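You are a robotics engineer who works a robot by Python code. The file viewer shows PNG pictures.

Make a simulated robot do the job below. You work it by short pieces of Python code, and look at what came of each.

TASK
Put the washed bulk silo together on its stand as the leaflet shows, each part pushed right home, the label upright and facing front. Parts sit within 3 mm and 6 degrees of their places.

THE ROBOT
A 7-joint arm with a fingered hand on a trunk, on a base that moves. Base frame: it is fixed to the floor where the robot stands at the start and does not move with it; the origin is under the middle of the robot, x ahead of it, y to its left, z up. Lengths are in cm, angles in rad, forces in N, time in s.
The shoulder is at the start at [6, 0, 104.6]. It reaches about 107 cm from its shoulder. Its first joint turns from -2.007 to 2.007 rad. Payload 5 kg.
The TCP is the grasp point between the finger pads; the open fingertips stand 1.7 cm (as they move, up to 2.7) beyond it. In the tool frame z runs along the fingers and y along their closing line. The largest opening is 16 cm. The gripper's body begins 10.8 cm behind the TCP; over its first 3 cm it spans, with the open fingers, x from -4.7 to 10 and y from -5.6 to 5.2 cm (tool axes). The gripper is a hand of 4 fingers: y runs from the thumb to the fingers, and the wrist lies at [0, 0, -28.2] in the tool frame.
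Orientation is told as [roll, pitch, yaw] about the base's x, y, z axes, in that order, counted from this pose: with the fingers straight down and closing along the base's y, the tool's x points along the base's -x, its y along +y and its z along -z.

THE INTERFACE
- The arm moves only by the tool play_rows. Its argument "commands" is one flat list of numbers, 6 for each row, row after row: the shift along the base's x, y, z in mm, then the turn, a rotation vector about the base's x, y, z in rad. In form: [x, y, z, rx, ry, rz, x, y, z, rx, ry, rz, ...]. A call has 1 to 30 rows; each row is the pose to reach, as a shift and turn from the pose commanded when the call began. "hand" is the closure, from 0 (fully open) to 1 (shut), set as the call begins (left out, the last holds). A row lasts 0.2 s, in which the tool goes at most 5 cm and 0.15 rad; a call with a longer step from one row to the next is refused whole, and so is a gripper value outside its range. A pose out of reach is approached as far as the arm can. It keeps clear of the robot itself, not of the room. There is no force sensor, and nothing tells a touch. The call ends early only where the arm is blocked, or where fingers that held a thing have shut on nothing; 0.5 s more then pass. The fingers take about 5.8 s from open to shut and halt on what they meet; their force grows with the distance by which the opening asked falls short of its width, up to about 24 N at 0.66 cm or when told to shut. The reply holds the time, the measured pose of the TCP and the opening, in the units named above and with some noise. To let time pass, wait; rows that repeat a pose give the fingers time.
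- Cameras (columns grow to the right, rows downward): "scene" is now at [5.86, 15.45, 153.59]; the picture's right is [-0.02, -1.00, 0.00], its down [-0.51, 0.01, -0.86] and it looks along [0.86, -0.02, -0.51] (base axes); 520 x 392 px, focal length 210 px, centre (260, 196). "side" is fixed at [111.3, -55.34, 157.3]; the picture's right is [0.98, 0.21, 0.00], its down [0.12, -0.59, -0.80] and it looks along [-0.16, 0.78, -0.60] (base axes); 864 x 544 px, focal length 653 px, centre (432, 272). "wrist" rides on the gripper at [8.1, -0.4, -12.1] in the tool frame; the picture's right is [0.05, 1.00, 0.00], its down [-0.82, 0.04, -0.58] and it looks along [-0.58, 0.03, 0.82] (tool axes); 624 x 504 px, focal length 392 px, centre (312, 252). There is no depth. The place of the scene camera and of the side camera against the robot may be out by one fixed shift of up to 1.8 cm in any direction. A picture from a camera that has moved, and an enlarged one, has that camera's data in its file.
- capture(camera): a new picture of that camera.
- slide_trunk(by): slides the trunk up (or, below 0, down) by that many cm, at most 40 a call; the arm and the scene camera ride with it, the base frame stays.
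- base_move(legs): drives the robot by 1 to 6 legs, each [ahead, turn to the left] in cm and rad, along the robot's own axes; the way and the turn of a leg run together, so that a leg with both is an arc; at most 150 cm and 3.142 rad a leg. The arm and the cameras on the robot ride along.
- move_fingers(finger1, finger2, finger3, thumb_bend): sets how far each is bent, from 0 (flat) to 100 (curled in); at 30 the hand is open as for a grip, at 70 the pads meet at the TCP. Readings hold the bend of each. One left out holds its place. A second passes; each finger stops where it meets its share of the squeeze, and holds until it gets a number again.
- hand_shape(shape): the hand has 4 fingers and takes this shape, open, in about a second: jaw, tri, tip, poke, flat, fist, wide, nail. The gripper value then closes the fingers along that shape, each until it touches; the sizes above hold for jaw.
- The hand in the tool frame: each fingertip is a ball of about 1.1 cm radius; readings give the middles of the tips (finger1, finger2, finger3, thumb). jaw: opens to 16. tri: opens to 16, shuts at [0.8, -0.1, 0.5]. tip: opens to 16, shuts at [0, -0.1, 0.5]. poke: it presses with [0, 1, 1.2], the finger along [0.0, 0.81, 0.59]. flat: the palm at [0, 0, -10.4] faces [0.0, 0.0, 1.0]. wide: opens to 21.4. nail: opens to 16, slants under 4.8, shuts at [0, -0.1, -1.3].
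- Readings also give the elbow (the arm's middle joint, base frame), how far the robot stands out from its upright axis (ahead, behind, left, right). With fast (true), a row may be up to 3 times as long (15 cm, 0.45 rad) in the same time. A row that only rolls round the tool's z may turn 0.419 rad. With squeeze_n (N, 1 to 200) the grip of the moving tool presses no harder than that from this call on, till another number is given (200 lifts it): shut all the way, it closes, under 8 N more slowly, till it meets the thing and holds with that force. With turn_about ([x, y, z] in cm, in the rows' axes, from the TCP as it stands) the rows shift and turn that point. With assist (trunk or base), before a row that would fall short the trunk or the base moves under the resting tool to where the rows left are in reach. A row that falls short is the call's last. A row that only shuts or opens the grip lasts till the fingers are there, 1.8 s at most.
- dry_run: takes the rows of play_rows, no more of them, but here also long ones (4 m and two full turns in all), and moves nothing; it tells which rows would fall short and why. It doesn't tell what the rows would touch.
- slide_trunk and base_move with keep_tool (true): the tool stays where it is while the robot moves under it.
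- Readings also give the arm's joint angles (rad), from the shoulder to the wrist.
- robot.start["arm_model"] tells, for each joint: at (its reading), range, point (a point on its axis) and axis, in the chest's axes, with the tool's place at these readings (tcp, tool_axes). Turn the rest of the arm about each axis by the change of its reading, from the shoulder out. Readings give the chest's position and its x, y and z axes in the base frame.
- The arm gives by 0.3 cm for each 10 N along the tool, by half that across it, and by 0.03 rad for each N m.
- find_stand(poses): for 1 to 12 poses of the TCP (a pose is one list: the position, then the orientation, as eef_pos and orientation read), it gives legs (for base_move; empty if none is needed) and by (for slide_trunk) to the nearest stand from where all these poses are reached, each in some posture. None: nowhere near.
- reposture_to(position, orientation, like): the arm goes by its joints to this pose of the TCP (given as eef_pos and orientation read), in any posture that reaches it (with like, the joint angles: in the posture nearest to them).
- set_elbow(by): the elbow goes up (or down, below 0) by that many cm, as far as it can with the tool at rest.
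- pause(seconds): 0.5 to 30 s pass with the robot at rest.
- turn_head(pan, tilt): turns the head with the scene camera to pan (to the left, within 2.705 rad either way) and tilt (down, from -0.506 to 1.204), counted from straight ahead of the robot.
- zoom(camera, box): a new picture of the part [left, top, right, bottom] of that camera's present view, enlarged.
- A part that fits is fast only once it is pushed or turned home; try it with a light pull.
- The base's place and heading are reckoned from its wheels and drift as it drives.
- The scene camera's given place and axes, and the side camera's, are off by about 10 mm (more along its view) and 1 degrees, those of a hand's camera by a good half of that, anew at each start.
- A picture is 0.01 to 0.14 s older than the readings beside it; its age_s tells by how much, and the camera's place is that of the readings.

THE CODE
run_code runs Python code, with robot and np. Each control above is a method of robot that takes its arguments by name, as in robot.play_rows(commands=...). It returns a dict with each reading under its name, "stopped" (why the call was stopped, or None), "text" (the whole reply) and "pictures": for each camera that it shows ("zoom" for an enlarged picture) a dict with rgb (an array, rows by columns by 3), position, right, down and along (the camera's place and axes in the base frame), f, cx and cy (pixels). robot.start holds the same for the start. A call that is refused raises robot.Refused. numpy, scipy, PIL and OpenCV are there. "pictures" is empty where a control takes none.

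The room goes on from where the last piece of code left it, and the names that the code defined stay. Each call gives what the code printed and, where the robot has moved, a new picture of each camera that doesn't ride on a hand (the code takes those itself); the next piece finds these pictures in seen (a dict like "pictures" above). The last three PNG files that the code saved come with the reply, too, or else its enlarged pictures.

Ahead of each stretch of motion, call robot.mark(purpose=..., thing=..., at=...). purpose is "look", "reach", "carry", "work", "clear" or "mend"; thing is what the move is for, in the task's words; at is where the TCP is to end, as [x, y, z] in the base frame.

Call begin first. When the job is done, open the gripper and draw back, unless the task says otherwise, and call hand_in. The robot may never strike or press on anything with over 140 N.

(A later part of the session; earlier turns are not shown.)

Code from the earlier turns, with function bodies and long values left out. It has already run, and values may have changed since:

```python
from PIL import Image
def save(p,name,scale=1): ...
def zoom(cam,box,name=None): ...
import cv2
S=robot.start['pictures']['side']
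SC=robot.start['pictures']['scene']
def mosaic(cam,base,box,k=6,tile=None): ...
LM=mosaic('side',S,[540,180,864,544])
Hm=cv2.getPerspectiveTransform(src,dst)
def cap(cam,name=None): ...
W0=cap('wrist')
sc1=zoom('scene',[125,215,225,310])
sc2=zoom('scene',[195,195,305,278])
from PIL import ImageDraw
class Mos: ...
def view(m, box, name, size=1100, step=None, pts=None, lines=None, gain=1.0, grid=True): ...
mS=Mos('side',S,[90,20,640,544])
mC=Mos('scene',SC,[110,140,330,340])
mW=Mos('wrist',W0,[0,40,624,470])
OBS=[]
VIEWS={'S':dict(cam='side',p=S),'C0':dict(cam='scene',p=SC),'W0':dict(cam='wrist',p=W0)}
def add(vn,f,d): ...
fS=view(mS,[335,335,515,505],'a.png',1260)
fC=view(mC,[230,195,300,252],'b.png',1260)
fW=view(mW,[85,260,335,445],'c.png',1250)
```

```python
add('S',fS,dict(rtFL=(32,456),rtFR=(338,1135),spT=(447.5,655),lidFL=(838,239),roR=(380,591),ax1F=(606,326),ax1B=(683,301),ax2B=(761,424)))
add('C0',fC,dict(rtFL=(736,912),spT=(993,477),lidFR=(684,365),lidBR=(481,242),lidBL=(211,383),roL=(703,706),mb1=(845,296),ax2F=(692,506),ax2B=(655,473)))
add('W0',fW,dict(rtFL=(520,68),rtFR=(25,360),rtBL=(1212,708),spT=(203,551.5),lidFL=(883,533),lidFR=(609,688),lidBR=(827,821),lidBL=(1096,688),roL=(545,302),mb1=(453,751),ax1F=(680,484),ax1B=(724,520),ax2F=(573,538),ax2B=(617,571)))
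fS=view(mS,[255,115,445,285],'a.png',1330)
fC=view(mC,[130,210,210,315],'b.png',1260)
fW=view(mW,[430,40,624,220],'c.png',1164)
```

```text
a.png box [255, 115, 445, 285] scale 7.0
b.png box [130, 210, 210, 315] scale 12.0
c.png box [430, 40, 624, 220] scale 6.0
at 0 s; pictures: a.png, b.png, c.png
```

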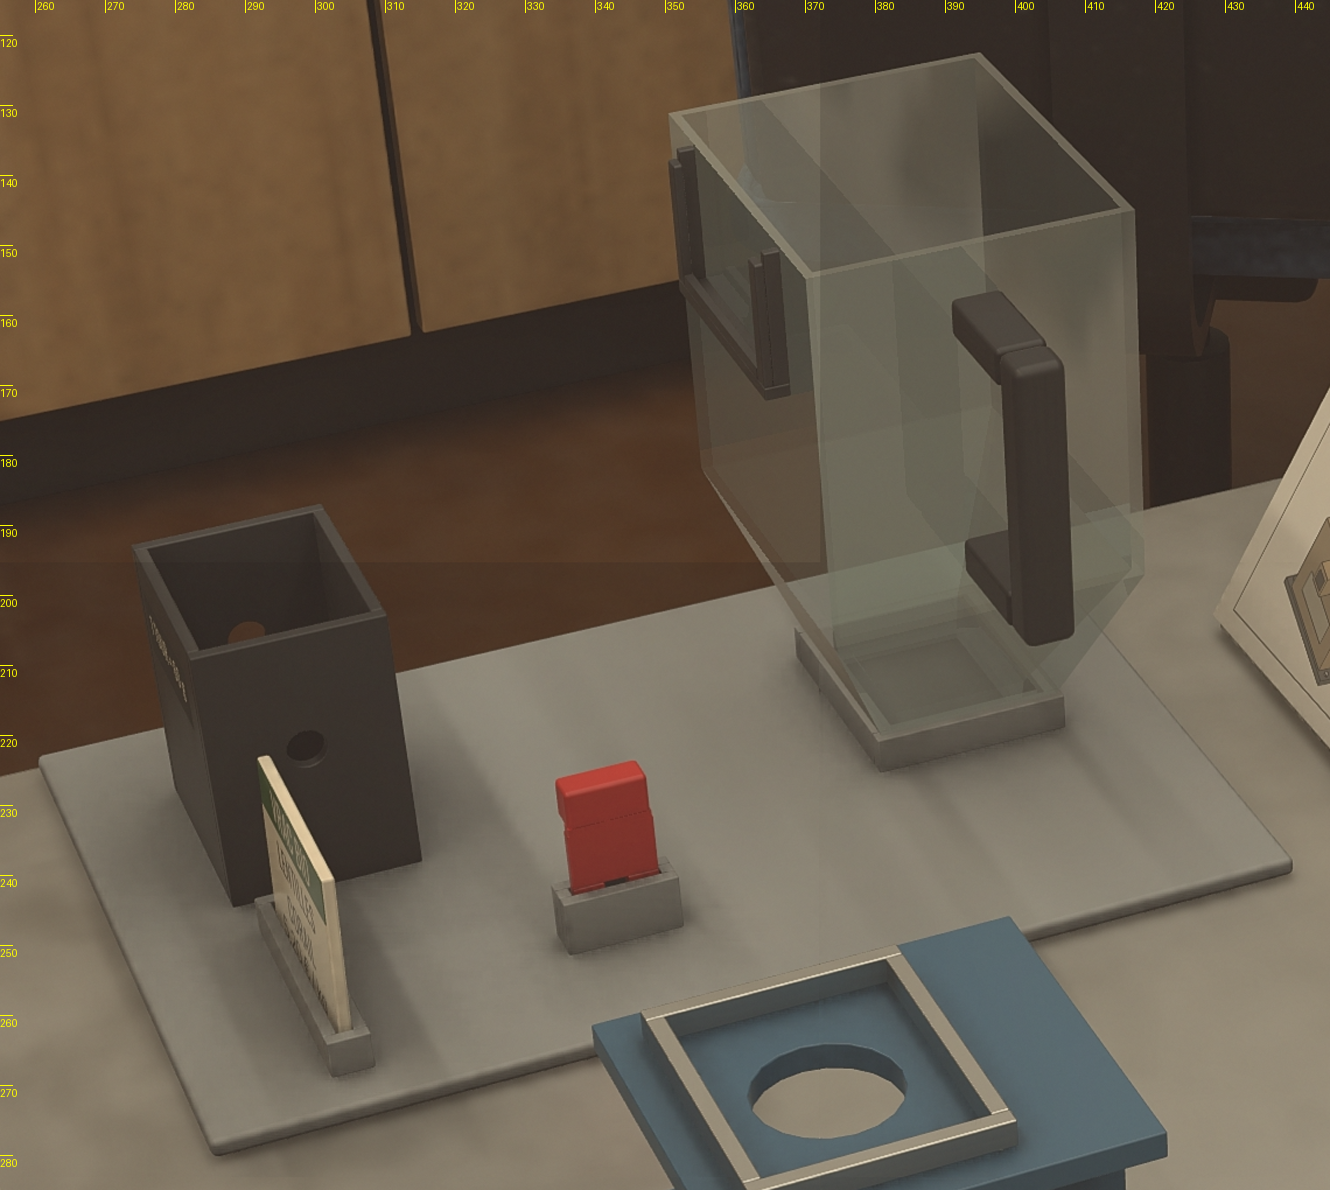

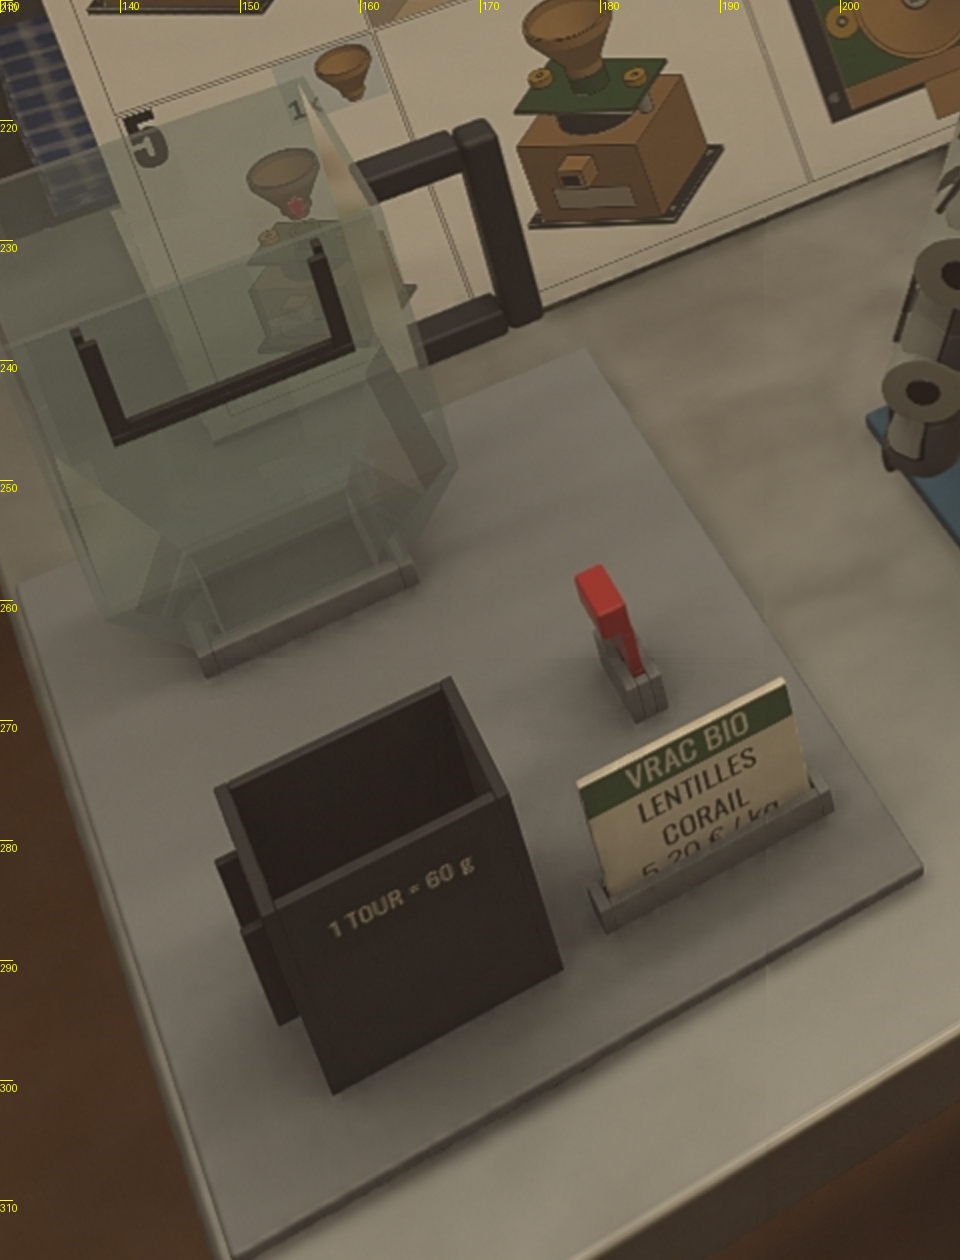

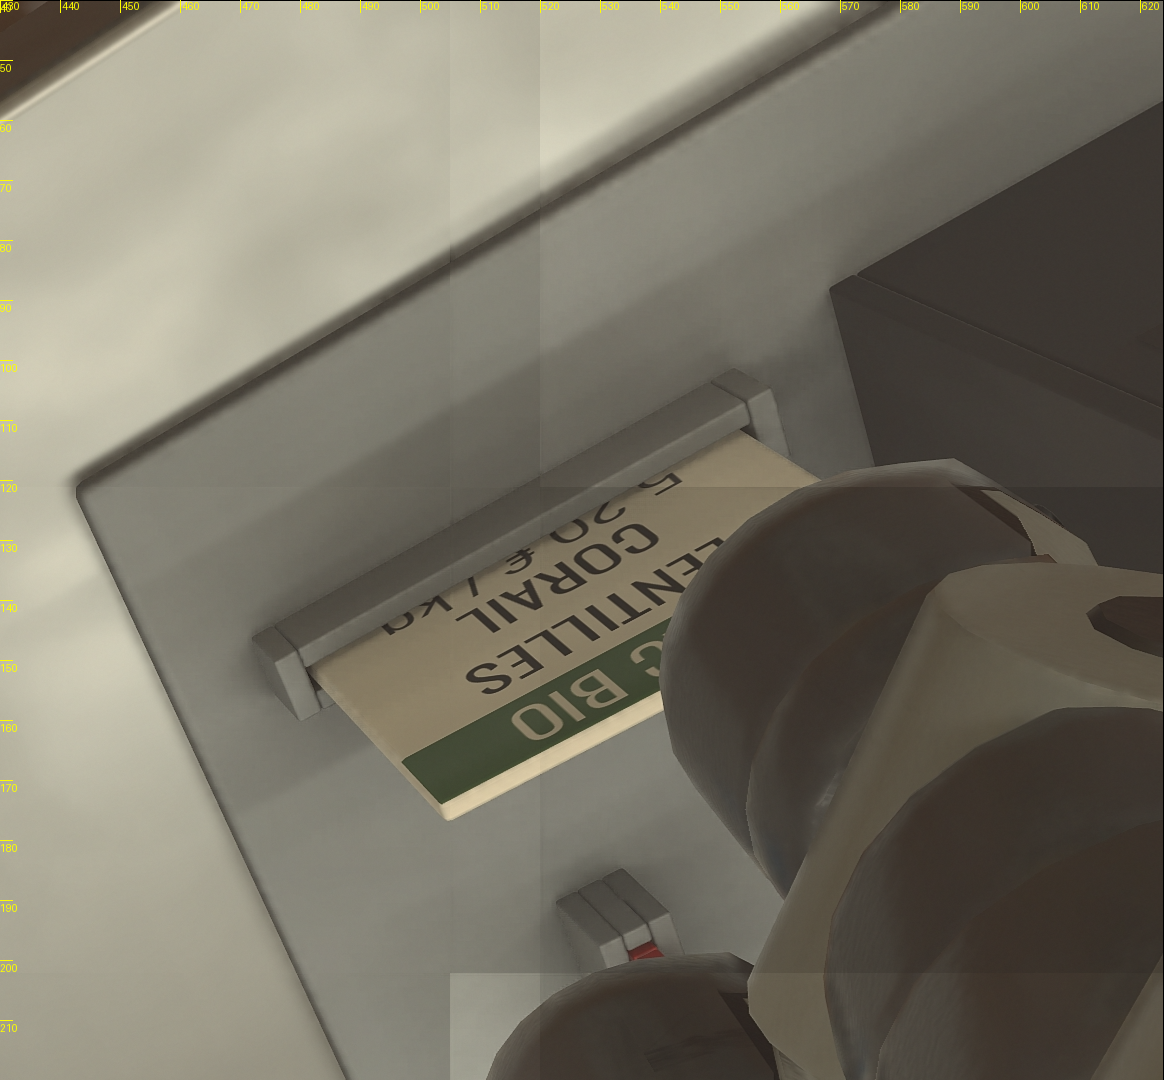

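```python
add('S',fS,dict(hFL=(132,546),hFR=(191,659),hBR=(387,614),hBL=(321,505),hFRb=(233,907),ltFR=(214,1148),ltBR=(1294,861),ltFL=(37,758),lbR=(328,880),lbL=(263,757),clT=(600,772),hoFR=(806,278),hoBR=(1135,210),hoFL=(668,114),hoBL=(980,52),lhFRb=(332,1077),chFRb=(571,954),hsFRb=(882,771)))
add('C0',fC,dict(hFL=(262,917),hFR=(511,793),hBR=(450,677),hBL=(215,788),hFRb=(563,969),ltFR=(924,866),ltBR=(584,347),lbR=(783,680),lbL=(577,784),clT=(598,589),hoBR=(302,77),lhFRb=(833,812),chFRb=(667,707),hsFRb=(418,582)))
add('W0',fW,dict(hFRb=(829,289),ltFR=(75,495),lbR=(446,815),lhFRb=(251,638),chFRb=(556,901)))
from scipy.spatial.transform import Rotation as Rot
from scipy.optimize import least_squares
def camR(p):
    R=np.array([p['right'],p['down'],p['along']]).T
    U,_,Vt=np.linalg.svd(R); return U@Vt
CAL={'side':np.zeros(6),'scene':np.zeros(6),'wrist':np.zeros(6)}
def campose(v,cal=None):
    c=(cal or CAL)[v['cam']]; p=v['p']; R=camR(p)
    t=np.array(p['position'])+R@c[:3]; R=R@Rot.from_rotvec(c[3:6]).as_matrix()
    if 'd' in v: t=t+v['d'][:3]; R=Rot.from_rotvec(v['d'][3:]).as_matrix()@R
    return t,R
def proj(v,X,cal=None):
    t,R=campose(v,cal); q=(np.atleast_2d(X)-t)@R; p=v['p']
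    return np.stack([p['cx']+p['f']*q[:,0]/q[:,2],p['cy']+p['f']*q[:,1]/q[:,2]],1)
def ray(v,u,w):
    t,R=campose(v); p=v['p']; d=R@np.array([(u-p['cx'])/p['f'],(w-p['cy'])/p['f'],1]); return t,d/np.linalg.norm(d)
def tri(obs):
    A=np.zeros((3,3));b=np.zeros(3)
    for vn,u,w in obs:
        t,d=ray(VIEWS[vn],u,w); M=np.eye(3)-np.outer(d,d); A+=M;b+=M@t
    return np.linalg.solve(A,b)
def onz(vn,uv,z):
    t,d=ray(VIEWS[vn],*uv); return t+d*(z-t[2])/d[2]
names=sorted({o[1] for o in OBS})
for n in names:
    ob=[(o[0],o[2],o[3]) for o in OBS if o[1]==n]
    if len(ob)>1:
        X=tri(ob); print(n,X.round(2),[(vn,(proj(VIEWS[vn],X)[0]-[u,w]).round(1).tolist()) for vn,u,w in ob])
fS=view(mS,[95,45,265,245],'a.png',1200)
fC=view(mC,[195,160,280,255],'b.png',1140)
```

```text
ax1B [96.51 12.89 83.68] [('S', [-3.4, 3.8]), ('W0', [3.4, 4.4])]
ax1F [95.   11.8  83.71] [('S', [-3.5, 3.8]), ('W0', [3.5, 4.5])]
ax2B [98.57  9.98 83.04] [('S', [-5.1, 5.3]), ('C0', [0.2, -1.7]), ('W0', [6.3, -0.9])]
ax2F [91.91  9.44 86.55] [('C0', [-0.1, -1.2]), ('W0', [0.4, -4.9])]
bFL [74.14 33.59 80.42] [('S', [-3.3, 4.8]), ('C0', [0.0, -1.6]), ('W0', [6.6, 0.5])]
bFR [81.85 22.86 80.65] [('S', [-4.1, 4.9]), ('C0', [0.2, -1.8]), ('W0', [6.5, -0.1])]
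chFRb [69.33 46.83 79.62] [('S', [-2.5, 4.8]), ('C0', [-0.2, -1.4]), ('W0', [6.6, 1.2])]
clT [70.07 48.95 85.  ] [('S', [-2.2, 3.5]), ('C0', [-1.2, -1.5])]
fBL [82.64 36.35 89.51] [('S', [-1.9, 3.4]), ('W0', [4.4, 5.1])]
fBR [87.26 29.92 89.05] [('S', [-3.1, 5.1]), ('C0', [0.1, -1.7]), ('W0', [6.1, -0.4])]
fFL [76.85 32.5  88.95] [('S', [-2.9, 4.9]), ('C0', [-0.0, -1.8]), ('W0', [6.6, -0.3])]
fFR [81.67 25.76 89.07] [('S', [-3.5, 4.9]), ('C0', [0.1, -1.9]), ('W0', [6.6, -0.7])]
hBL [59.07 56.72 88.28] [('S', [-1.8, 3.0]), ('C0', [-1.2, -1.5])]
hBR [63.28 50.97 88.33] [('S', [-2.0, 3.2]), ('C0', [-1.2, -1.5])]
hFL [54.43 53.32 88.28] [('S', [-1.8, 2.8]), ('C0', [-1.3, -1.5])]
hFR [58.66 47.45 88.36] [('S', [-2.1, 3.2]), ('C0', [-1.3, -1.6])]
hFRb [58.62 47.26 79.58] [('S', [-2.8, 4.3]), ('C0', [-0.4, -1.3]), ('W0', [6.8, 2.0])]
hoBR [83.33 61.43 98.  ] [('S', [-1.7, 3.9]), ('C0', [-1.1, -1.6])]
hsFRb [75.57 58.58 79.62] [('S', [-2.0, 3.5]), ('C0', [-1.2, -1.5])]
lbL [60.88 46.57 85.93] [('S', [-2.0, 3.0]), ('C0', [-1.2, -1.4])]
lbR [65.03 40.61 85.9 ] [('S', [-2.5, 4.5]), ('C0', [-0.3, -1.5]), ('W0', [6.7, 0.9])]
lhFRb [64.61 39.68 79.71] [('S', [-3.0, 4.6]), ('C0', [-0.1, -1.5]), ('W0', [7.1, 1.1])]
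lidBL [84.64 22.47 95.91] [('C0', [-0.3, -0.4]), ('W0', [-1.2, -1.9])]
lidBR [102.46  15.51  88.13] [('C0', [-0.2, -0.4]), ('W0', [-0.8, -1.8])]
lidFL [99.22 17.12 81.87] [('S', [-3.3, 4.1]), ('W0', [3.4, 4.5])]
lidFR [99.3   9.36 85.98] [('C0', [-0.2, -0.9]), ('W0', [-0.4, -3.6])]
ltBR [89.   56.47 79.43] [('S', [-2.2, 4.0]), ('C0', [-1.1, -1.5])]
ltFR [62.43 36.11 79.58] [('S', [-3.5, 4.5]), ('C0', [-0.1, -1.5]), ('W0', [7.3, 1.7])]
mb1 [104.44   3.96  84.82] [('C0', [-0.2, -0.8]), ('W0', [-0.4, -3.2])]
roL [85.33  9.28 84.8 ] [('C0', [0.3, -1.2]), ('W0', [1.8, -4.8])]
rtFL [82.47  8.5  80.19] [('S', [-5.0, 4.1]), ('C0', [0.2, -1.6]), ('W0', [6.7, -0.4])]
rtFR [93.87 -6.9  80.95] [('S', [-4.7, 3.4]), ('W0', [3.9, 3.8])]
spT [94.17  0.34 86.08] [('S', [-5.7, 4.5]), ('C0', [0.2, -1.7]), ('W0', [7.3, -1.5])]
tBL [84.9  39.33 88.66] [('S', [-1.8, 3.5]), ('W0', [4.5, 5.1])]
tBR [90.74 31.18 88.23] [('S', [-3.2, 5.3]), ('C0', [0.1, -1.8]), ('W0', [5.9, -0.4])]
tFL [75.42 32.73 88.16] [('S', [-2.8, 4.7]), ('C0', [-0.0, -1.6]), ('W0', [6.3, 0.2])]
tFR [81.46 24.31 88.29] [('S', [-3.7, 4.9]), ('C0', [0.1, -1.8]), ('W0', [6.7, -0.5])]
a.png box [95, 45, 265, 245] scale 6.0
b.png box [195, 160, 280, 255] scale 12.0
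at 0 s; pictures: a.png, b.png
```

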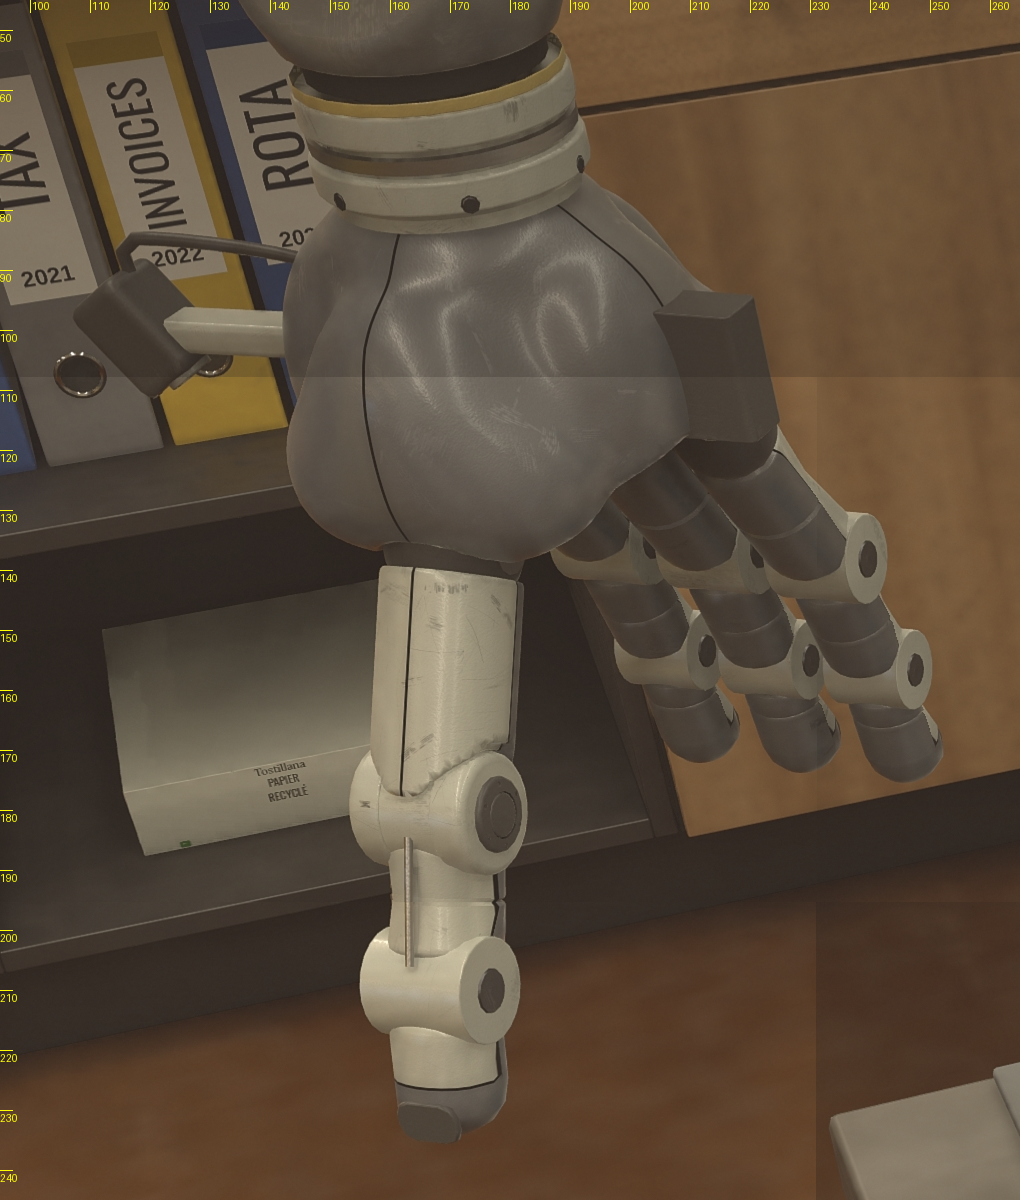

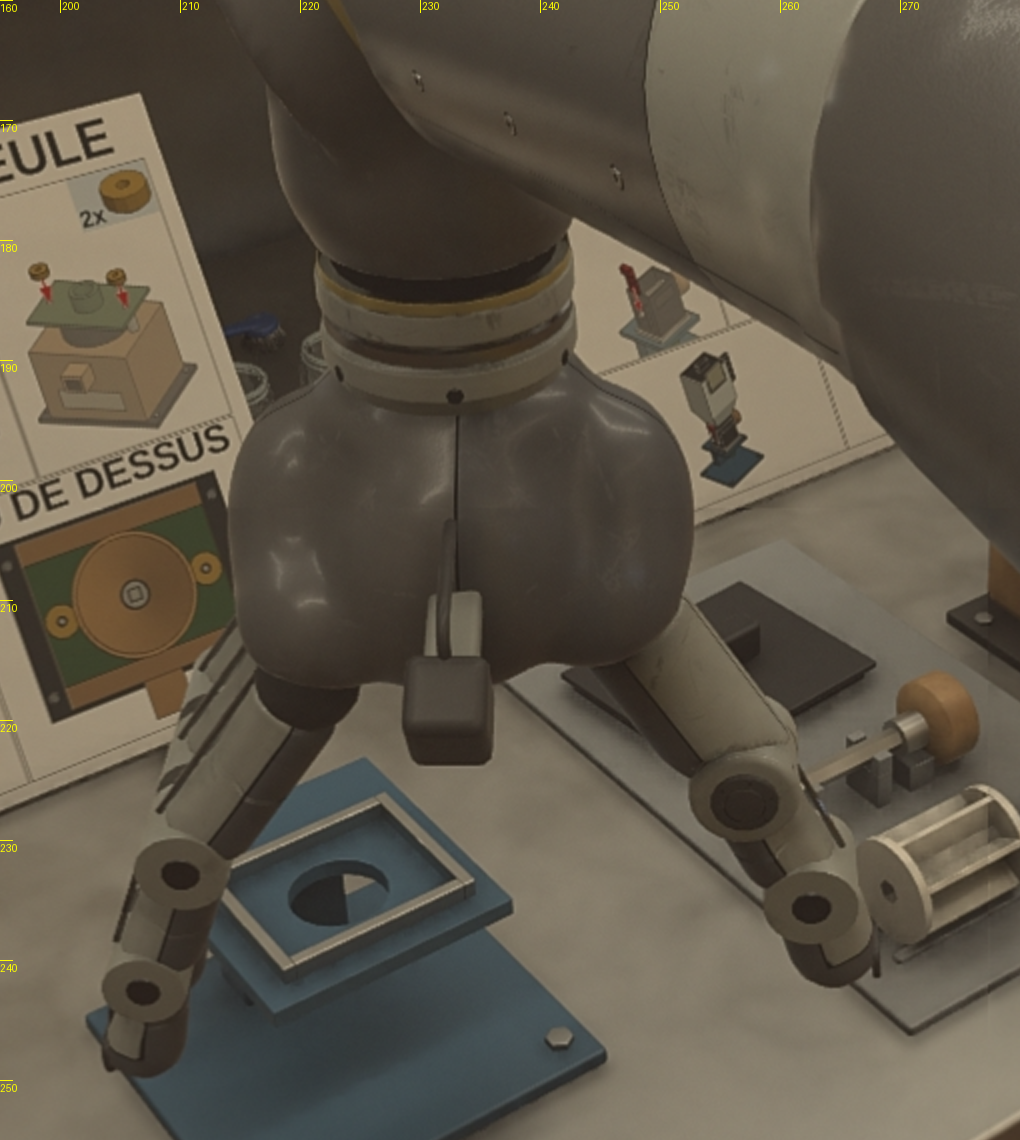

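```python
for i in range(3):
    p=cap('wrist'); print(p['position'],p['right'],p['along'])
R0=np.diag([-1.,1,-1])
def toolR(o): return Rot.from_euler('xyz',o).as_matrix()@R0
def toolO(R): return Rot.from_matrix(R@R0.T).as_euler('xyz')
T0=(np.array([58.93,21.93,107.21]),toolR([0,0,0]))
VIEWS['S']['T']=T0; VIEWS['C0']['T']=T0; VIEWS['W0']['T']=T0
add('S',fS,{'@s-60':(340,201),'@s-120':(470,204),'@s180':(580,164),'@f1':(701,724),'@f2':(801,734),'@f3':(903,744)})
add('C0',fC,{'@s60':(340,374),'@s0':(455,396),'@s-60':(565,357)})
LEVEL=[['bFL','bFR'],['tFL','tFR','tBR','tBL'],['fFL','fFR','fBR','fBL'],['hFL','hFR','hBR','hBL'],['lidFL','lidFR','lidBR','lidBL'],['rtFL','rtFR','ltFR','ltBR','hFRb','lhFRb','chFRb','hsFRb'],['ax1F','ax1B','ax2F','ax2B']]
PTS={}; HP=np.array([3.6,-19.5])
FIX={'@f1':[3,9.03,0.66],'@f2':[0,9.03,0.66],'@f3':[-3,9.03,0.66]}
def BA(verbose=True):
    global HP
    cnt={}
    for o in OBS: cnt.setdefault(o[1],set()).add(o[0] if (VIEWS[o[0]]['cam']!='side' or o[1][0]=='#') else 'S')
    nm=[n for n in sorted(cnt) if n[0]!='@' and len(cnt[n])>1]
    for n in nm:
        if n not in PTS:
            ob=[(o[0],o[2],o[3]) for o in OBS if o[1]==n]
            if n[0]=='#':
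                A=np.zeros((3,3));b=np.zeros(3)
                for vn,u,w in ob:
                    t,d=ray(VIEWS[vn],u,w); P,Rt=VIEWS[vn]['T']; t=Rt.T@(t-P); d=Rt.T@d; M=np.eye(3)-np.outer(d,d); A+=M;b+=M@t
                PTS[n]=np.linalg.solve(A+1e-6*np.eye(3),b)
            else: PTS[n]=tri(ob)
    ob=[o for o in OBS if o[1] in nm or o[1][0]=='@']
    dv=[vn for vn in VIEWS if VIEWS[vn]['cam']!='side' and any(o[0]==vn for o in ob)]
    x0=np.concatenate([CAL['side'],CAL['scene'],CAL['wrist'],HP]+[PTS[n] for n in nm]+[VIEWS[v].get('d',np.zeros(6)) for v in dv])
    byv={}
    for o in ob: byv.setdefault(o[0],[]).append(o)
    def res(x,rep=False):
        cal={'side':x[:6],'scene':x[6:12],'wrist':x[12:18]}; hp=x[18:20]
        P={n:x[20+3*i:23+3*i] for i,n in enumerate(nm)}
        k=20+3*len(nm); r=[]
        for i,v in enumerate(dv):
            VIEWS[v]['d']=x[k+6*i:k+6*i+6]; r.append(VIEWS[v]['d']/VIEWS[v].get('sd',[.02,.02,.02,.0005,.0005,.0005]))
        for vn,os in byv.items():
            v=VIEWS[vn]; X=[]
            for o in os:
                n=o[1]
                if n[0] in '@#':
                    if n in FIX: q=np.array(FIX[n])
                    elif n[0]=='#': q=P[n]
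                    else: a=np.radians(float(n[2:])); q=np.array([hp[0]*np.cos(a),hp[0]*np.sin(a),hp[1]])
                    X.append(v['T'][0]+v['T'][1]@q)
                else: X.append(P[n])
            e=proj(v,np.array(X),cal)-np.array([o[2:4] for o in os])
            sg=np.array([{'side':.25,'scene':.12,'wrist':.35}[v['cam']]*(2.5 if o[1] in FIX or o[1][:2] in('rt','lt') else 1) for o in os])
            if rep: print(vn,'rms %.2f'%np.sqrt((e**2).mean()),[(o[1],ee.round(1).tolist()) for o,ee,s in zip(os,e,sg) if np.abs(ee).max()>1.6*s])
            r.append((e/sg[:,None]).ravel())
        r+= [cal['side']/[1.3,1.3,1.8,.017,.017,.017],cal['scene']/[1.3,1.3,1.8,.017,.017,.017],cal['wrist']/[.5,.5,.7,.01,.01,.01]]
        for g in LEVEL:
            z=np.array([P[n][2] for n in g if n in P]); 
            if len(z)>1: r.append((z-z.mean())/0.04)
        return np.concatenate(r)
    s=least_squares(res,x0,loss='soft_l1',f_scale=2,x_scale='jac')
    x=s.x; res(x,verbose)
    CAL.update(side=x[:6],scene=x[6:12],wrist=x[12:18]); HP=x[18:20]
    for i,n in enumerate(nm): PTS[n]=x[20+3*i:23+3*i]
    C=np.linalg.pinv(s.jac.T@s.jac); sd=np.sqrt(np.diag(C))
    if verbose:
        for i,c in enumerate(['side','scene','wrist']): print(c,CAL[c].round(4),'sd',sd[6*i:6*i+6].round(4))
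        i=nm.index('fFL'); print('HP',HP,'fFL',PTS['fFL'].round(2),'sd',sd[20+3*i:23+3*i].round(3))
np.set_printoptions(suppress=True,linewidth=200)
BA()
for n in PTS: print(n,PTS[n].round(2))
```

```text
[ 50.86  21.63 119.23] [-5.070e-02  9.987e-01  1.000e-04] [ 0.5764  0.0293 -0.8166]
[ 50.86  21.63 119.23] [-5.070e-02  9.987e-01  1.000e-04] [ 0.5764  0.0293 -0.8166]
[ 50.86  21.63 119.23] [-5.070e-02  9.987e-01  1.000e-04] [ 0.5764  0.0293 -0.8166]
S rms 0.20 [('@s-60', [0.1, -0.7]), ('@s-120', [-0.9, 0.1]), ('@s180', [0.5, 0.5])]
C0 rms 0.12 [('@s60', [0.2, -0.6]), ('@s0', [-0.4, -0.0]), ('@s-60', [0.1, 0.4])]
W0 rms 0.15 []
side [-1.2242  1.1999 -1.1132  0.0001  0.008   0.021 ] sd [0.7453 0.2906 1.0253 0.0018 0.0047 0.0049]
scene [-1.3363 -0.2371 -0.4757  0.0108  0.024   0.0116] sd [0.3997 0.2141 0.7653 0.0026 0.0063 0.0034]
wrist [ 0.3103  0.2886  0.1945 -0.0049 -0.0047  0.0225] sd [0.1215 0.1259 0.1722 0.0029 0.0046 0.0051]
HP [  2.99414935 -18.59390977] fFL [77.27 31.77 89.53] sd [0.183 0.238 0.27 ]
ax1B [96.42 12.07 83.37]
ax1F [94.9  11.02 83.38]
ax2B [98.75  8.8  83.38]
ax2F [97.21  7.76 83.38]
bFL [74.57 32.89 81.09]
bFR [82.16 22.08 81.11]
chFRb [70.   46.03 80.5 ]
clT [70.85 47.79 85.76]
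fBL [82.89 35.74 89.53]
fBR [87.66 28.99 89.54]
fFL [77.27 31.77 89.53]
fFR [82.02 24.99 89.53]
hBL [59.99 55.8  89.05]
hBR [64.09 50.   89.05]
hFL [55.28 52.54 89.05]
hFR [59.41 46.62 89.06]
hFRb [59.38 46.66 80.5 ]
hoBR [84.35 60.01 98.64]
hsFRb [76.5  57.13 80.49]
lbL [61.61 45.66 86.68]
lbR [65.6  40.   86.68]
lhFRb [65.19 39.1  80.5 ]
lidBL [106.72  22.72  81.59]
lidBR [114.54  13.64  81.58]
lidFL [99.21 16.26 81.58]
lidFR [107.     7.18  81.59]
ltBR [89.82 54.59 80.48]
ltFR [62.91 35.57 80.47]
mb1 [111.43   1.33  81.07]
roL [88.19  8.19 83.09]
rtFL [82.58  7.7  80.48]
rtFR [93.45 -7.78 80.48]
spT [94.23 -0.8  86.32]
tBL [85.19 38.64 88.71]
tBR [91.16 30.16 88.74]
tFL [75.83 32.04 88.73]
tFR [81.79 23.54 88.73]
at 0 s; pictures: none, as the robot has not moved
```

```python
import inspect
HP=np.array([3.0,-18.6,0.0])
def BA(verbose=True):
    global HP
    cnt={}
    for o in OBS: cnt.setdefault(o[1],set()).add(o[0] if (VIEWS[o[0]]['cam']!='side' or o[1][0]=='#') else 'S')
    nm=[n for n in sorted(cnt) if n[0]!='@' and len(cnt[n])>1]
    for n in nm:
        if n not in PTS:
            ob=[(o[0],o[2],o[3]) for o in OBS if o[1]==n]
            if n[0]=='#':
                A=np.zeros((3,3));b=np.zeros(3)
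                for vn,u,w in ob:
                    t,d=ray(VIEWS[vn],u,w); P,Rt=VIEWS[vn]['T']; t=Rt.T@(t-P); d=Rt.T@d; M=np.eye(3)-np.outer(d,d); A+=M;b+=M@t
                PTS[n]=np.linalg.solve(A+1e-6*np.eye(3),b)
            else: PTS[n]=tri(ob)
    ob=[o for o in OBS if o[1] in nm or o[1][0]=='@']
    dv=[vn for vn in VIEWS if VIEWS[vn]['cam']!='side' and any(o[0]==vn for o in ob)]
    K=24
    x0=np.concatenate([CAL['side'],CAL['scene'],CAL['wrist'],HP,ODO]+[PTS[n] for n in nm]+[VIEWS[v].get('d',np.zeros(6)) for v in dv])
    byv={}
    for o in ob: byv.setdefault(o[0],[]).append(o)
    def res(x,rep=False):
        cal={'side':x[:6],'scene':x[6:12],'wrist':x[12:18]}; hp=x[18:21]; ODO[:]=x[21:24]
        P={n:x[K+3*i:K+3+3*i] for i,n in enumerate(nm)}
        k=K+3*len(nm); r=[]
        for i,v in enumerate(dv):
            VIEWS[v]['d']=x[k+6*i:k+6*i+6]; r.append(VIEWS[v]['d']/VIEWS[v].get('sd',[.02,.02,.02,.0005,.0005,.0005]))
        for vn,os in byv.items():
            v=VIEWS[vn]; X=[]
            for o in os:
                n=o[1]
                if n[0] in '@#':
                    if n in FIX: q=np.array(FIX[n])
                    elif n[0]=='#': q=P[n]
                    else: a=np.radians(float(n[2:]))+hp[2]; q=np.array([hp[0]*np.cos(a),hp[0]*np.sin(a),hp[1]])
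                    q=v['T'][0]+v['T'][1]@q
                    if v.get('old'): q=Rz(ODO[2])@q+[ODO[0],ODO[1],0]
                    X.append(q)
                else: X.append(P[n])
            e=proj(v,np.array(X),cal)-np.array([o[2:4] for o in os])
            sg=np.array([{'side':.25,'scene':.12,'wrist':v.get('sg',.35)}[v['cam']]*(2.5 if o[1] in FIX or o[1][:2] in('rt','lt') else 1) for o in os])
            if rep: print(vn,'rms %.2f'%np.sqrt((e**2).mean()),[(o[1],ee.round(1).tolist()) for o,ee,s in zip(os,e,sg) if np.abs(ee).max()>1.6*s], v.get('d',np.zeros(1)).round(4))
            r.append((e/sg[:,None]).ravel())
        r+= [cal['side']/[1.5,1.5,2,.02,.02,.02],cal['scene']/[1.3,1.3,1.8,.017,.017,.017],cal['wrist']/[.5,.5,.7,.012,.012,.012],ODO/ODOSD]
        for g in LEVEL:
            z=np.array([P[n][2] for n in g if n in P]); 
            if len(z)>1: r.append((z-z.mean())/0.03)
        return np.concatenate(r)
    s=least_squares(res,x0,loss='soft_l1',f_scale=2,x_scale='jac')
    x=s.x; res(x,verbose)
    CAL.update(side=x[:6],scene=x[6:12],wrist=x[12:18]); HP=x[18:21]
    for i,n in enumerate(nm): PTS[n]=x[K+3*i:K+3+3*i]
    C=np.linalg.pinv(s.jac.T@s.jac); sd=np.sqrt(np.diag(C))
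    frame()
    if verbose:
        for i,c in enumerate(['side','scene','wrist']): print(c,CAL[c].round(4),'sd',sd[6*i:6*i+6].round(4))
        i=nm.index('fFL'); print('HP',HP,'ODO',ODO,'ORG',ORG.round(3),np.degrees(TH).round(2),'fFL',PTS['fFL'].round(2),'sd',sd[K+3*i:K+3+3*i].round(3))
ODO=np.zeros(3); ODOSD=np.array([1e-3,1e-3,1e-5])
def Rz(a): return np.array([[np.cos(a),-np.sin(a),0],[np.sin(a),np.cos(a),0],[0,0,1]])
def campose(v,cal=None):
    c=(cal or CAL)[v['cam']]; p=v['p']
    if 'R' not in v: v['R']=camR(p)
    R=v['R']
    t=np.array(p['position'])+R@c[:3]; R=R@cv2.Rodrigues(np.array(c[3:6]))[0]
    if 'd' in v: t=t+v['d'][:3]; R=cv2.Rodrigues(np.array(v['d'][3:]))[0]@R
    if v.get('old') and v['cam']!='side': Q=Rz(ODO[2]); t=Q@t+[ODO[0],ODO[1],0]; R=Q@R
    return t,R
for vn in VIEWS: VIEWS[vn]['old']=True
def frame():
    global ORG,TH,RS
    P=PTS; ORG=(P['fFL']+P['fFR']+P['fBL']+P['fBR'])/4*[1,1,0]
    v=P['fFL']-P['fFR']+P['fBL']-P['fBR']+P['tFL']-P['tFR']+P['tBL']-P['tBR']+P['bFL']-P['bFR']
    u=P['fBL']-P['fFL']+P['fBR']-P['fFR']+P['tBL']-P['tFL']+P['tBR']-P['tFR']
    TH=np.arctan2(u[1]-v[0],u[0]+v[1]); RS=Rz(TH)
def toS(X): return (np.array(X)-ORG)@RS
def toB(X): return np.array(X)@RS.T+ORG
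BA()
for n in PTS: print(n,toS(PTS[n]).round(2))
print('robot',toS([0,0,0]))
for nm_,uv in dict(cornerFL=(234,231),edge=(352,540)).items(): print(nm_,toS(onz('S',uv,80.05)))
for i in range(3):
    p=cap('scene'); print(p['position'],p['right'],p['along'])
```

```text
S rms 0.13 [] [0.]
C0 rms 0.06 [] [ 0.  0.  0. -0. -0. -0.]
W0 rms 0.14 [] [ 0.0007  0.0001  0.0001  0.     -0.      0.    ]
side [ 0.6858  0.5331 -0.2461 -0.0015 -0.0085  0.0074] sd [0.7699 0.2903 0.9994 0.0017 0.0049 0.0048]
scene [-0.0576 -0.0977  0.2782  0.0142  0.0049  0.0021] sd [0.4095 0.2033 0.7447 0.0025 0.0064 0.0034]
wrist [ 0.0261  0.4677  0.4201 -0.0072  0.008   0.0054] sd [0.1239 0.1237 0.1698 0.0028 0.0047 0.0053]
HP [  2.97866271 -18.52573162  -0.12220093] ODO [-0.00000033  0.00000012 -0.        ] ORG [82.46 30.73  0.  ] 36.4 fFL [77.26 32.01 89.7 ] sd [0.181 0.226 0.262]
ax1B [  0.88 -22.88  83.59]
ax1F [ -0.96 -22.87  83.6 ]
ax2B [  0.9  -26.87  83.6 ]
ax2F [ -0.95 -26.84  83.6 ]
bFL [-4.97  6.55 81.31]
bFR [-4.99 -6.57 81.33]
chFRb [-1.15 19.84 80.71]
clT [ 0.53 20.79 85.95]
fBL [ 3.43  4.12 89.7 ]
fBR [ 3.45 -4.11 89.71]
fFL [-3.43  4.11 89.7 ]
fFR [-3.44 -4.13 89.71]
hBL [-3.71 33.52 89.2 ]
hBR [-3.69 26.46 89.21]
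hFL [-9.42 33.56 89.2 ]
hFR [-9.44 26.4  89.21]
hFRb [-9.43 26.44 80.71]
hoBR [18.51 22.99 98.77]
hsFRb [10.5  25.13 80.71]
lbL [-8.2  24.36 86.85]
lbR [-8.2  17.48 86.85]
lhFRb [-9.04 16.97 80.71]
lidBL [ 15.39 -20.16  81.82]
lidBR [ 16.57 -32.04  81.82]
lidFL [  5.55 -21.08  81.82]
lidFR [  6.7  -32.94  81.82]
ltBR [19.88 15.45 80.7 ]
ltFR [-12.92  15.4   80.7 ]
mb1 [  6.9  -40.16  81.37]
roL [ -8.05 -21.3   83.32]
rtFL [-12.89 -18.49  80.7 ]
rtFR [-12.91 -37.32  80.7 ]
spT [ -8.28 -32.07  86.52]
tBL [ 6.96  5.16 88.9 ]
tBR [ 6.97 -5.16 88.92]
tFL [-4.44  5.16 88.91]
tFR [-4.46 -5.17 88.91]
robot [-84.60728255  24.19767334   0.        ]
cornerFL [-18.58862371  37.51085556  80.05      ]
edge [-18.63888205 -41.02868078  80.05      ]
[  5.86  15.45 153.59] [-0.0194 -0.9998  0.0001] [ 0.8584 -0.0167 -0.5127]
[  5.86  15.45 153.59] [-0.0194 -0.9998  0.0001] [ 0.8584 -0.0167 -0.5127]
[  5.86  15.45 153.59] [-0.0194 -0.9998  0.0001] [ 0.8584 -0.0167 -0.5127]
at 0 s; pictures: none, as the robot has not moved
```

```python
def circ(c,r,ax='z',n=48,ph=0):
    a=np.linspace(0,2*np.pi,n+1)+ph; c=np.array(c,float)
    if ax=='z': return c+np.stack([r*np.cos(a),r*np.sin(a),0*a],1)
    return c+np.stack([r*np.sin(a),0*a,r*np.cos(a)],1)
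def boxl(u0,u1,v0,v1,z0,z1):
    q=[(u0,v0),(u1,v0),(u1,v1),(u0,v1),(u0,v0)]
    return [np.array([[a,b,z] for a,b in q]) for z in(z0,z1)]+[np.array([[a,b,z0],[a,b,z1]]) for a,b in q[:4]]
def PL(vn,Ls): return [proj(VIEWS[vn],toB(L)) for L in Ls]
def onS(vn,uv,ax,val):
    t,d=ray(VIEWS[vn],*uv); t=toS(t); d=d@RS; return (t+d*(val-t[ax])/d[ax]).round(2)
fa=lambda X,Y:(335+(X+.5)/7,335+(Y+.5)/7)
fl=lambda X,Y:(255+(X+.5)/7,115+(Y+.5)/7)
fs=lambda X,Y:(325+(X+.5)/9,238+(Y+.5)/9)
fw=lambda X,Y:(85+(X+.5)/5,260+(Y+.5)/5)
fws=lambda X,Y:(280+(X+.5)/6,200+(Y+.5)/6)
fcl=lambda X,Y:(130+(X+.5)/12,210+(Y+.5)/12)
print('hole',[onS('S',fs(*q),2,88.91) for q in[(331,301),(537,290),(440,234),(428,357)]])
print('frame inner',[onS('W0',fws(*q),2,89.7) for q in[(698,587),(331,757),(495,939),(846,791)]])
print('housing hole',[onS('S',fl(*q),1,26.43) for q in[(286,752),(327,745),(306,730),(306,768)]])
print('housing inner',[onS('S',fl(*q),2,89.2) for q in[(146,549),(316,513),(371,610),(198,650)]])
print('hopper',[onS('S',fl(*q),2,98.77) for q in[(806,278),(1135,210),(668,114),(980,52)]])
sp=[circ([-8.28,-32.07,86.52],1.8),circ([-8.28,-32.07,85.1],2.2),circ([-8.28,-32.07,84.7],2.2),circ([-8.28,-32.07,80.7],1.8)]
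ro=[circ([-8.05,-21.3,83.32],2.45,'v'),circ([-8.05,-27.4,83.32],2.45,'v'),circ([-8.05,-21.3,83.32],.5,'v',6,np.pi/6),circ([-8.05,-27.4,83.32],.5,'v',6,np.pi/6)]
axl=[circ([0,-20,83.3],.45,'v'),circ([0,-28.5,83.3],.8,'v'),circ([0,-30,83.3],2,'v'),circ([0,-32,83.3],2,'v')]
L=sp+ro+axl
_=view(mS,[350,355,480,475],'a.png',1170,lines=PL('S',L))
_=view(mC,[250,205,295,245],'b.png',900,lines=PL('C0',L))
_=view(mW,[100,290,250,405],'c.png',1200,lines=PL('W0',L))
```

```text
hole [array([-1.87,  0.67, 88.91]), array([ 1.86, -0.69, 88.91]), array([ 0.8 ,  1.83, 88.91]), array([-0.78, -1.8 , 88.91])]
frame inner [array([-2.98,  3.62, 89.7 ]), array([-2.97, -3.65, 89.7 ]), array([ 3.01, -3.64, 89.7 ]), array([ 3.01,  3.63, 89.7 ])]
housing hole [array([-7.18, 26.43, 85.51]), array([-5.97, 26.43, 85.42]), array([-6.51, 26.43, 86.08]), array([-6.68, 26.43, 84.82])]
housing inner [array([-9.08, 33.18, 89.2 ]), array([-3.98, 33.09, 89.2 ]), array([-4.03, 26.93, 89.2 ]), array([-9.1, 26.9, 89.2])]
hopper [array([ 8.56, 23.05, 98.77]), array([18.5 , 22.96, 98.77]), array([ 8.51, 34.84, 98.77]), array([18.5 , 34.88, 98.77])]
a.png box [350, 355, 480, 475] scale 9.0
b.png box [250, 205, 295, 245] scale 20.0
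c.png box [100, 290, 250, 405] scale 8.0
at 0 s; pictures: a.png, b.png, c.png
```

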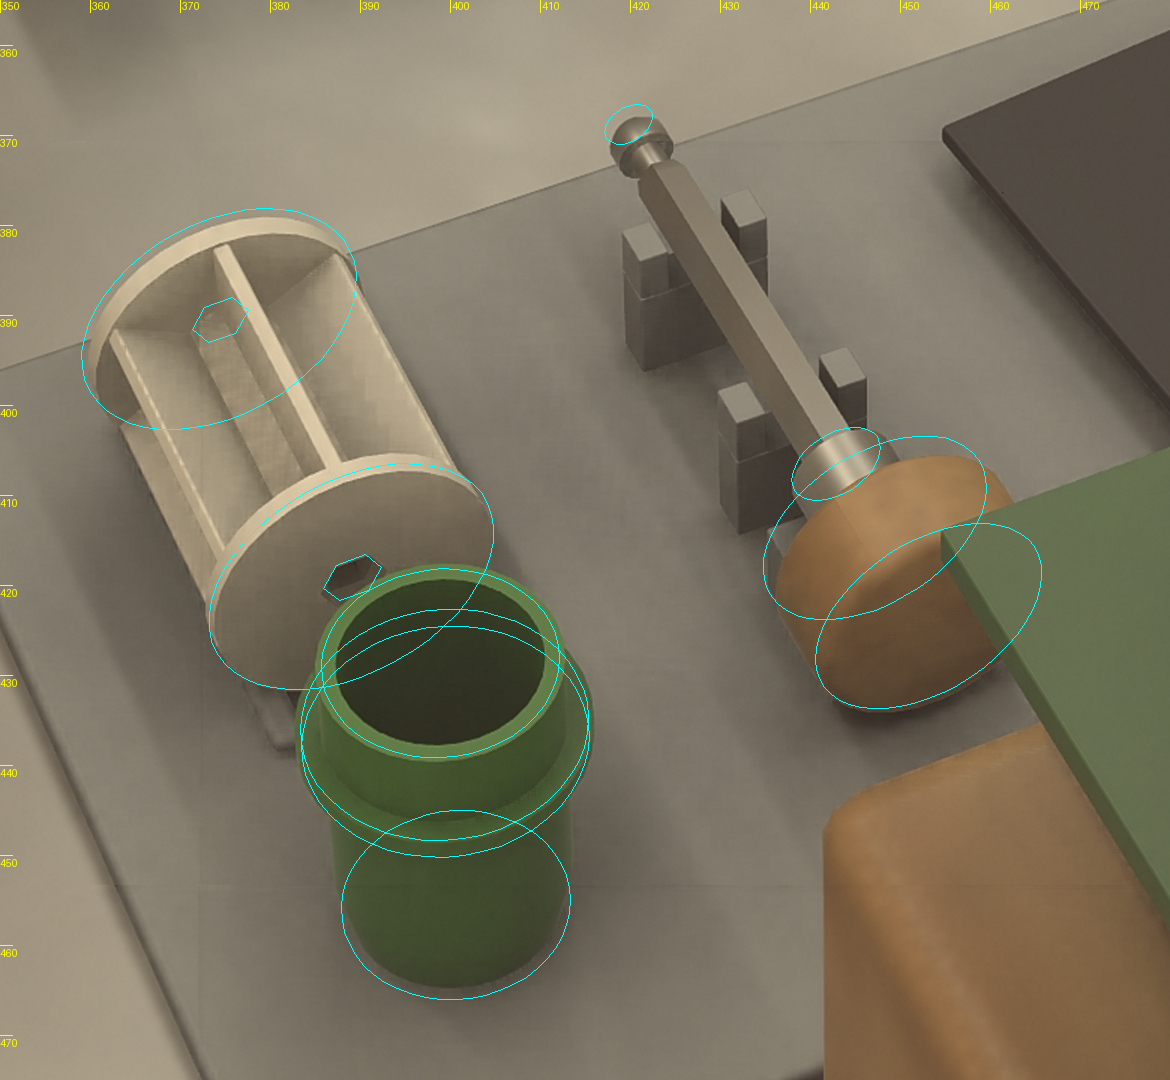

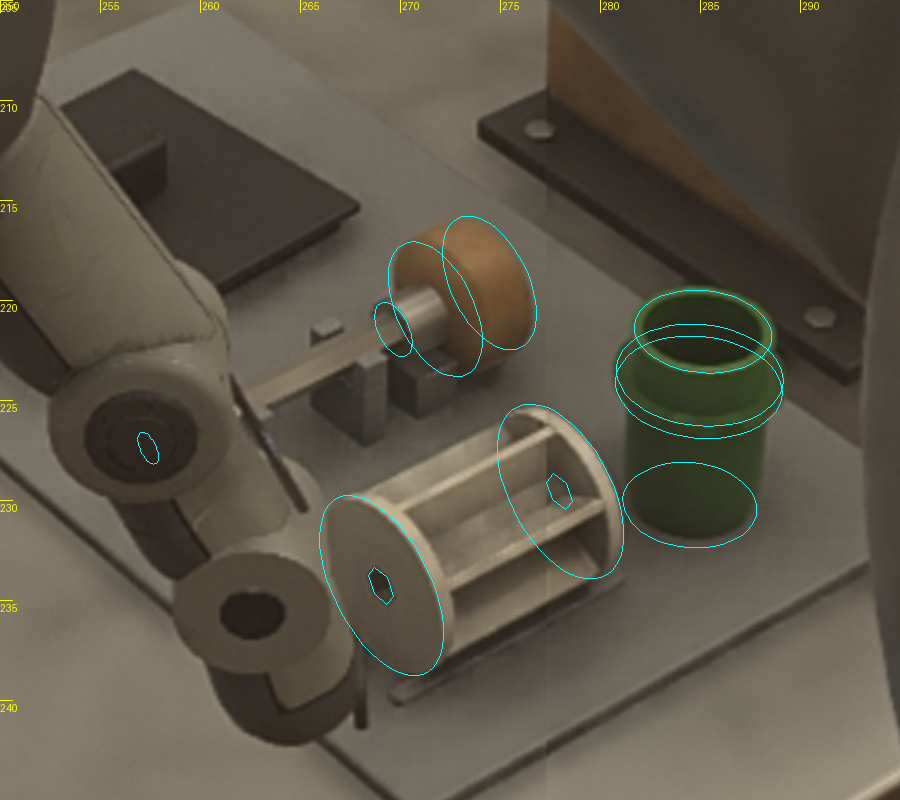

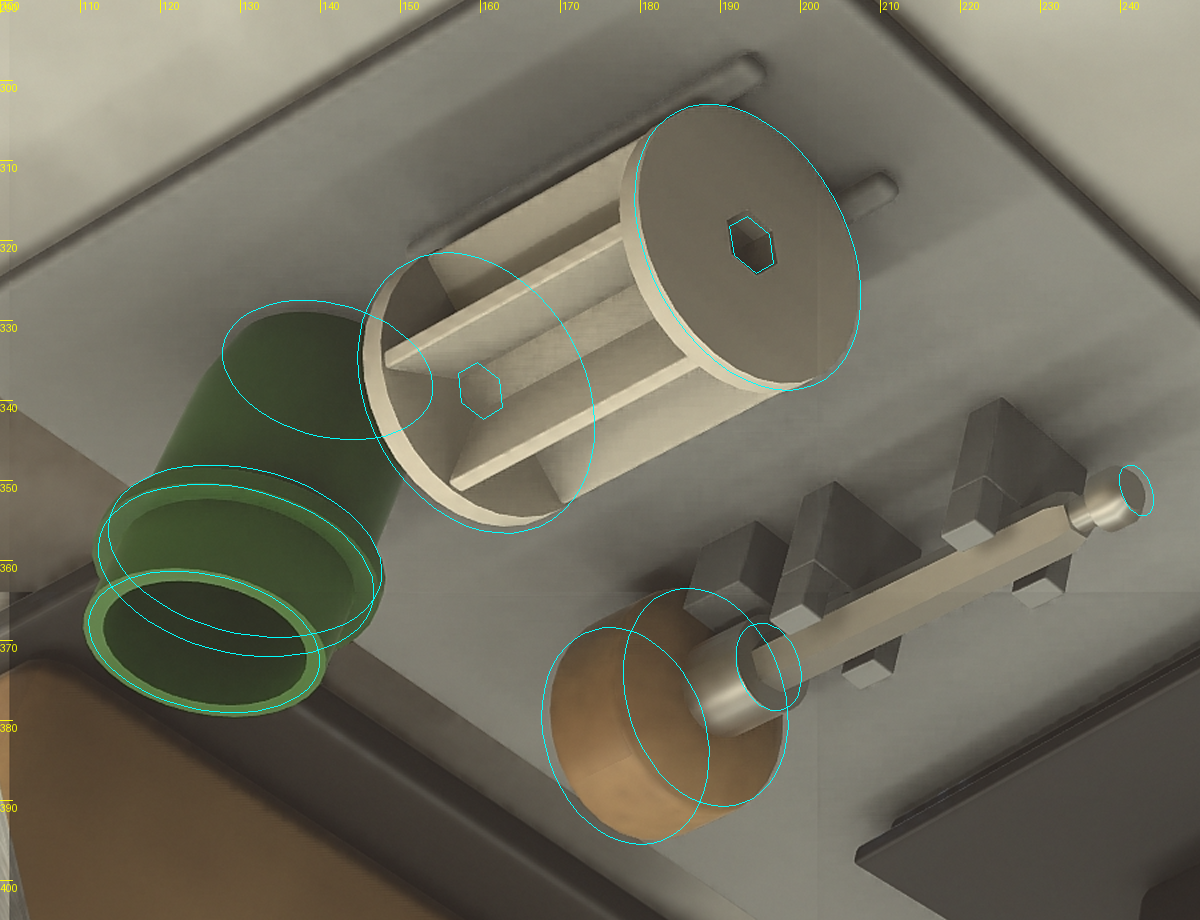

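```python
print('leaflet bottoms',[onS('S',q,2,80.3) for q in[(429,204),(526,310),(548,337),(728,540)]])
fh=lambda X,Y:(195+(X+.5)/12,160+(Y+.5)/12)
print('moulin top right',toS(tri([('S',614.5,166),('C0',*fh(140,93))])))
print('mill base',onS('S',fa(668,1098),2,81.1), onS('W0',fw(517,760),2,81.1), onS('W0',fw(446,790),2,81.1))
print('mill body top FL',[onS('S',fa(748,775),1,v) for v in(-41,)])
print('green plate corner',[onS('S',fa(838,551),1,v) for v in(-38,-40,-42)], [onS('S',(519,533),1,v) for v in(-54,-56,-58)])
print('funnel far rim',[onS('S',(535,341),1,v) for v in(-40,-42,-44)],[onS('S',(545,421),1,v) for v in(-50,-52,-54)])
_=view(mS,[320,210,370,260],'a.png',800,gain=1.3)
_=view(mC,[170,250,195,275],'b.png',800,gain=1.3)
_=view(mS,[340,120,400,180],'c.png',900,gain=1.4)
ims=[Image.open(n) for n in('a.png','b.png')]
im=Image.new('RGB',(1600,800)); im.paste(ims[0],(0,0)); im.paste(ims[1],(800,0)); im.save('a.png')
R2=cv2.warpPerspective(LM,np.diag([2,2,1])@Hm,(4000,2880),flags=cv2.INTER_CUBIC)
save(np.hstack([R2[960:1920,1300:2000],R2[960:1920,3100:3800],R2[0:960,3200:3800]]),'b.png',0.8)
```

```text
leaflet bottoms [array([23.65, 29.33, 80.3 ]), array([ 24.39, -11.84,  80.3 ]), array([ 24.11, -19.6 ,  80.3 ]), array([ 24.31, -60.99,  80.3 ])]
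moulin top right [ 38.4729583  -12.40409756 106.5035946 ]
mill base [ -7.   -39.49  81.1 ] [  8.72 -39.13  81.1 ] [  8.67 -42.36  81.1 ]
mill body top FL [array([ -6.  , -41.  ,  91.98])]
green plate corner [array([ -2.8 , -38.  ,  93.11]), array([ -3.8 , -40.  ,  95.71]), array([ -4.81, -42.  ,  98.31])] [array([ -2.63, -54.  ,  90.03]), array([ -4.12, -56.  ,  94.08]), array([ -5.62, -58.  ,  98.12])]
funnel far rim [array([  6.72, -40.  , 103.54]), array([  5.27, -42.  , 105.8 ]), array([  3.82, -44.  , 108.07])] [array([  1.94, -50.  , 102.29]), array([  0.36, -52.  , 105.24]), array([ -1.22, -54.  , 108.18])]
a.png box [320, 210, 370, 260] scale 16.0
b.png box [170, 250, 195, 275] scale 32.0
c.png box [340, 120, 400, 180] scale 15.0
at 0 s; pictures: c.png, a.png, b.png
```

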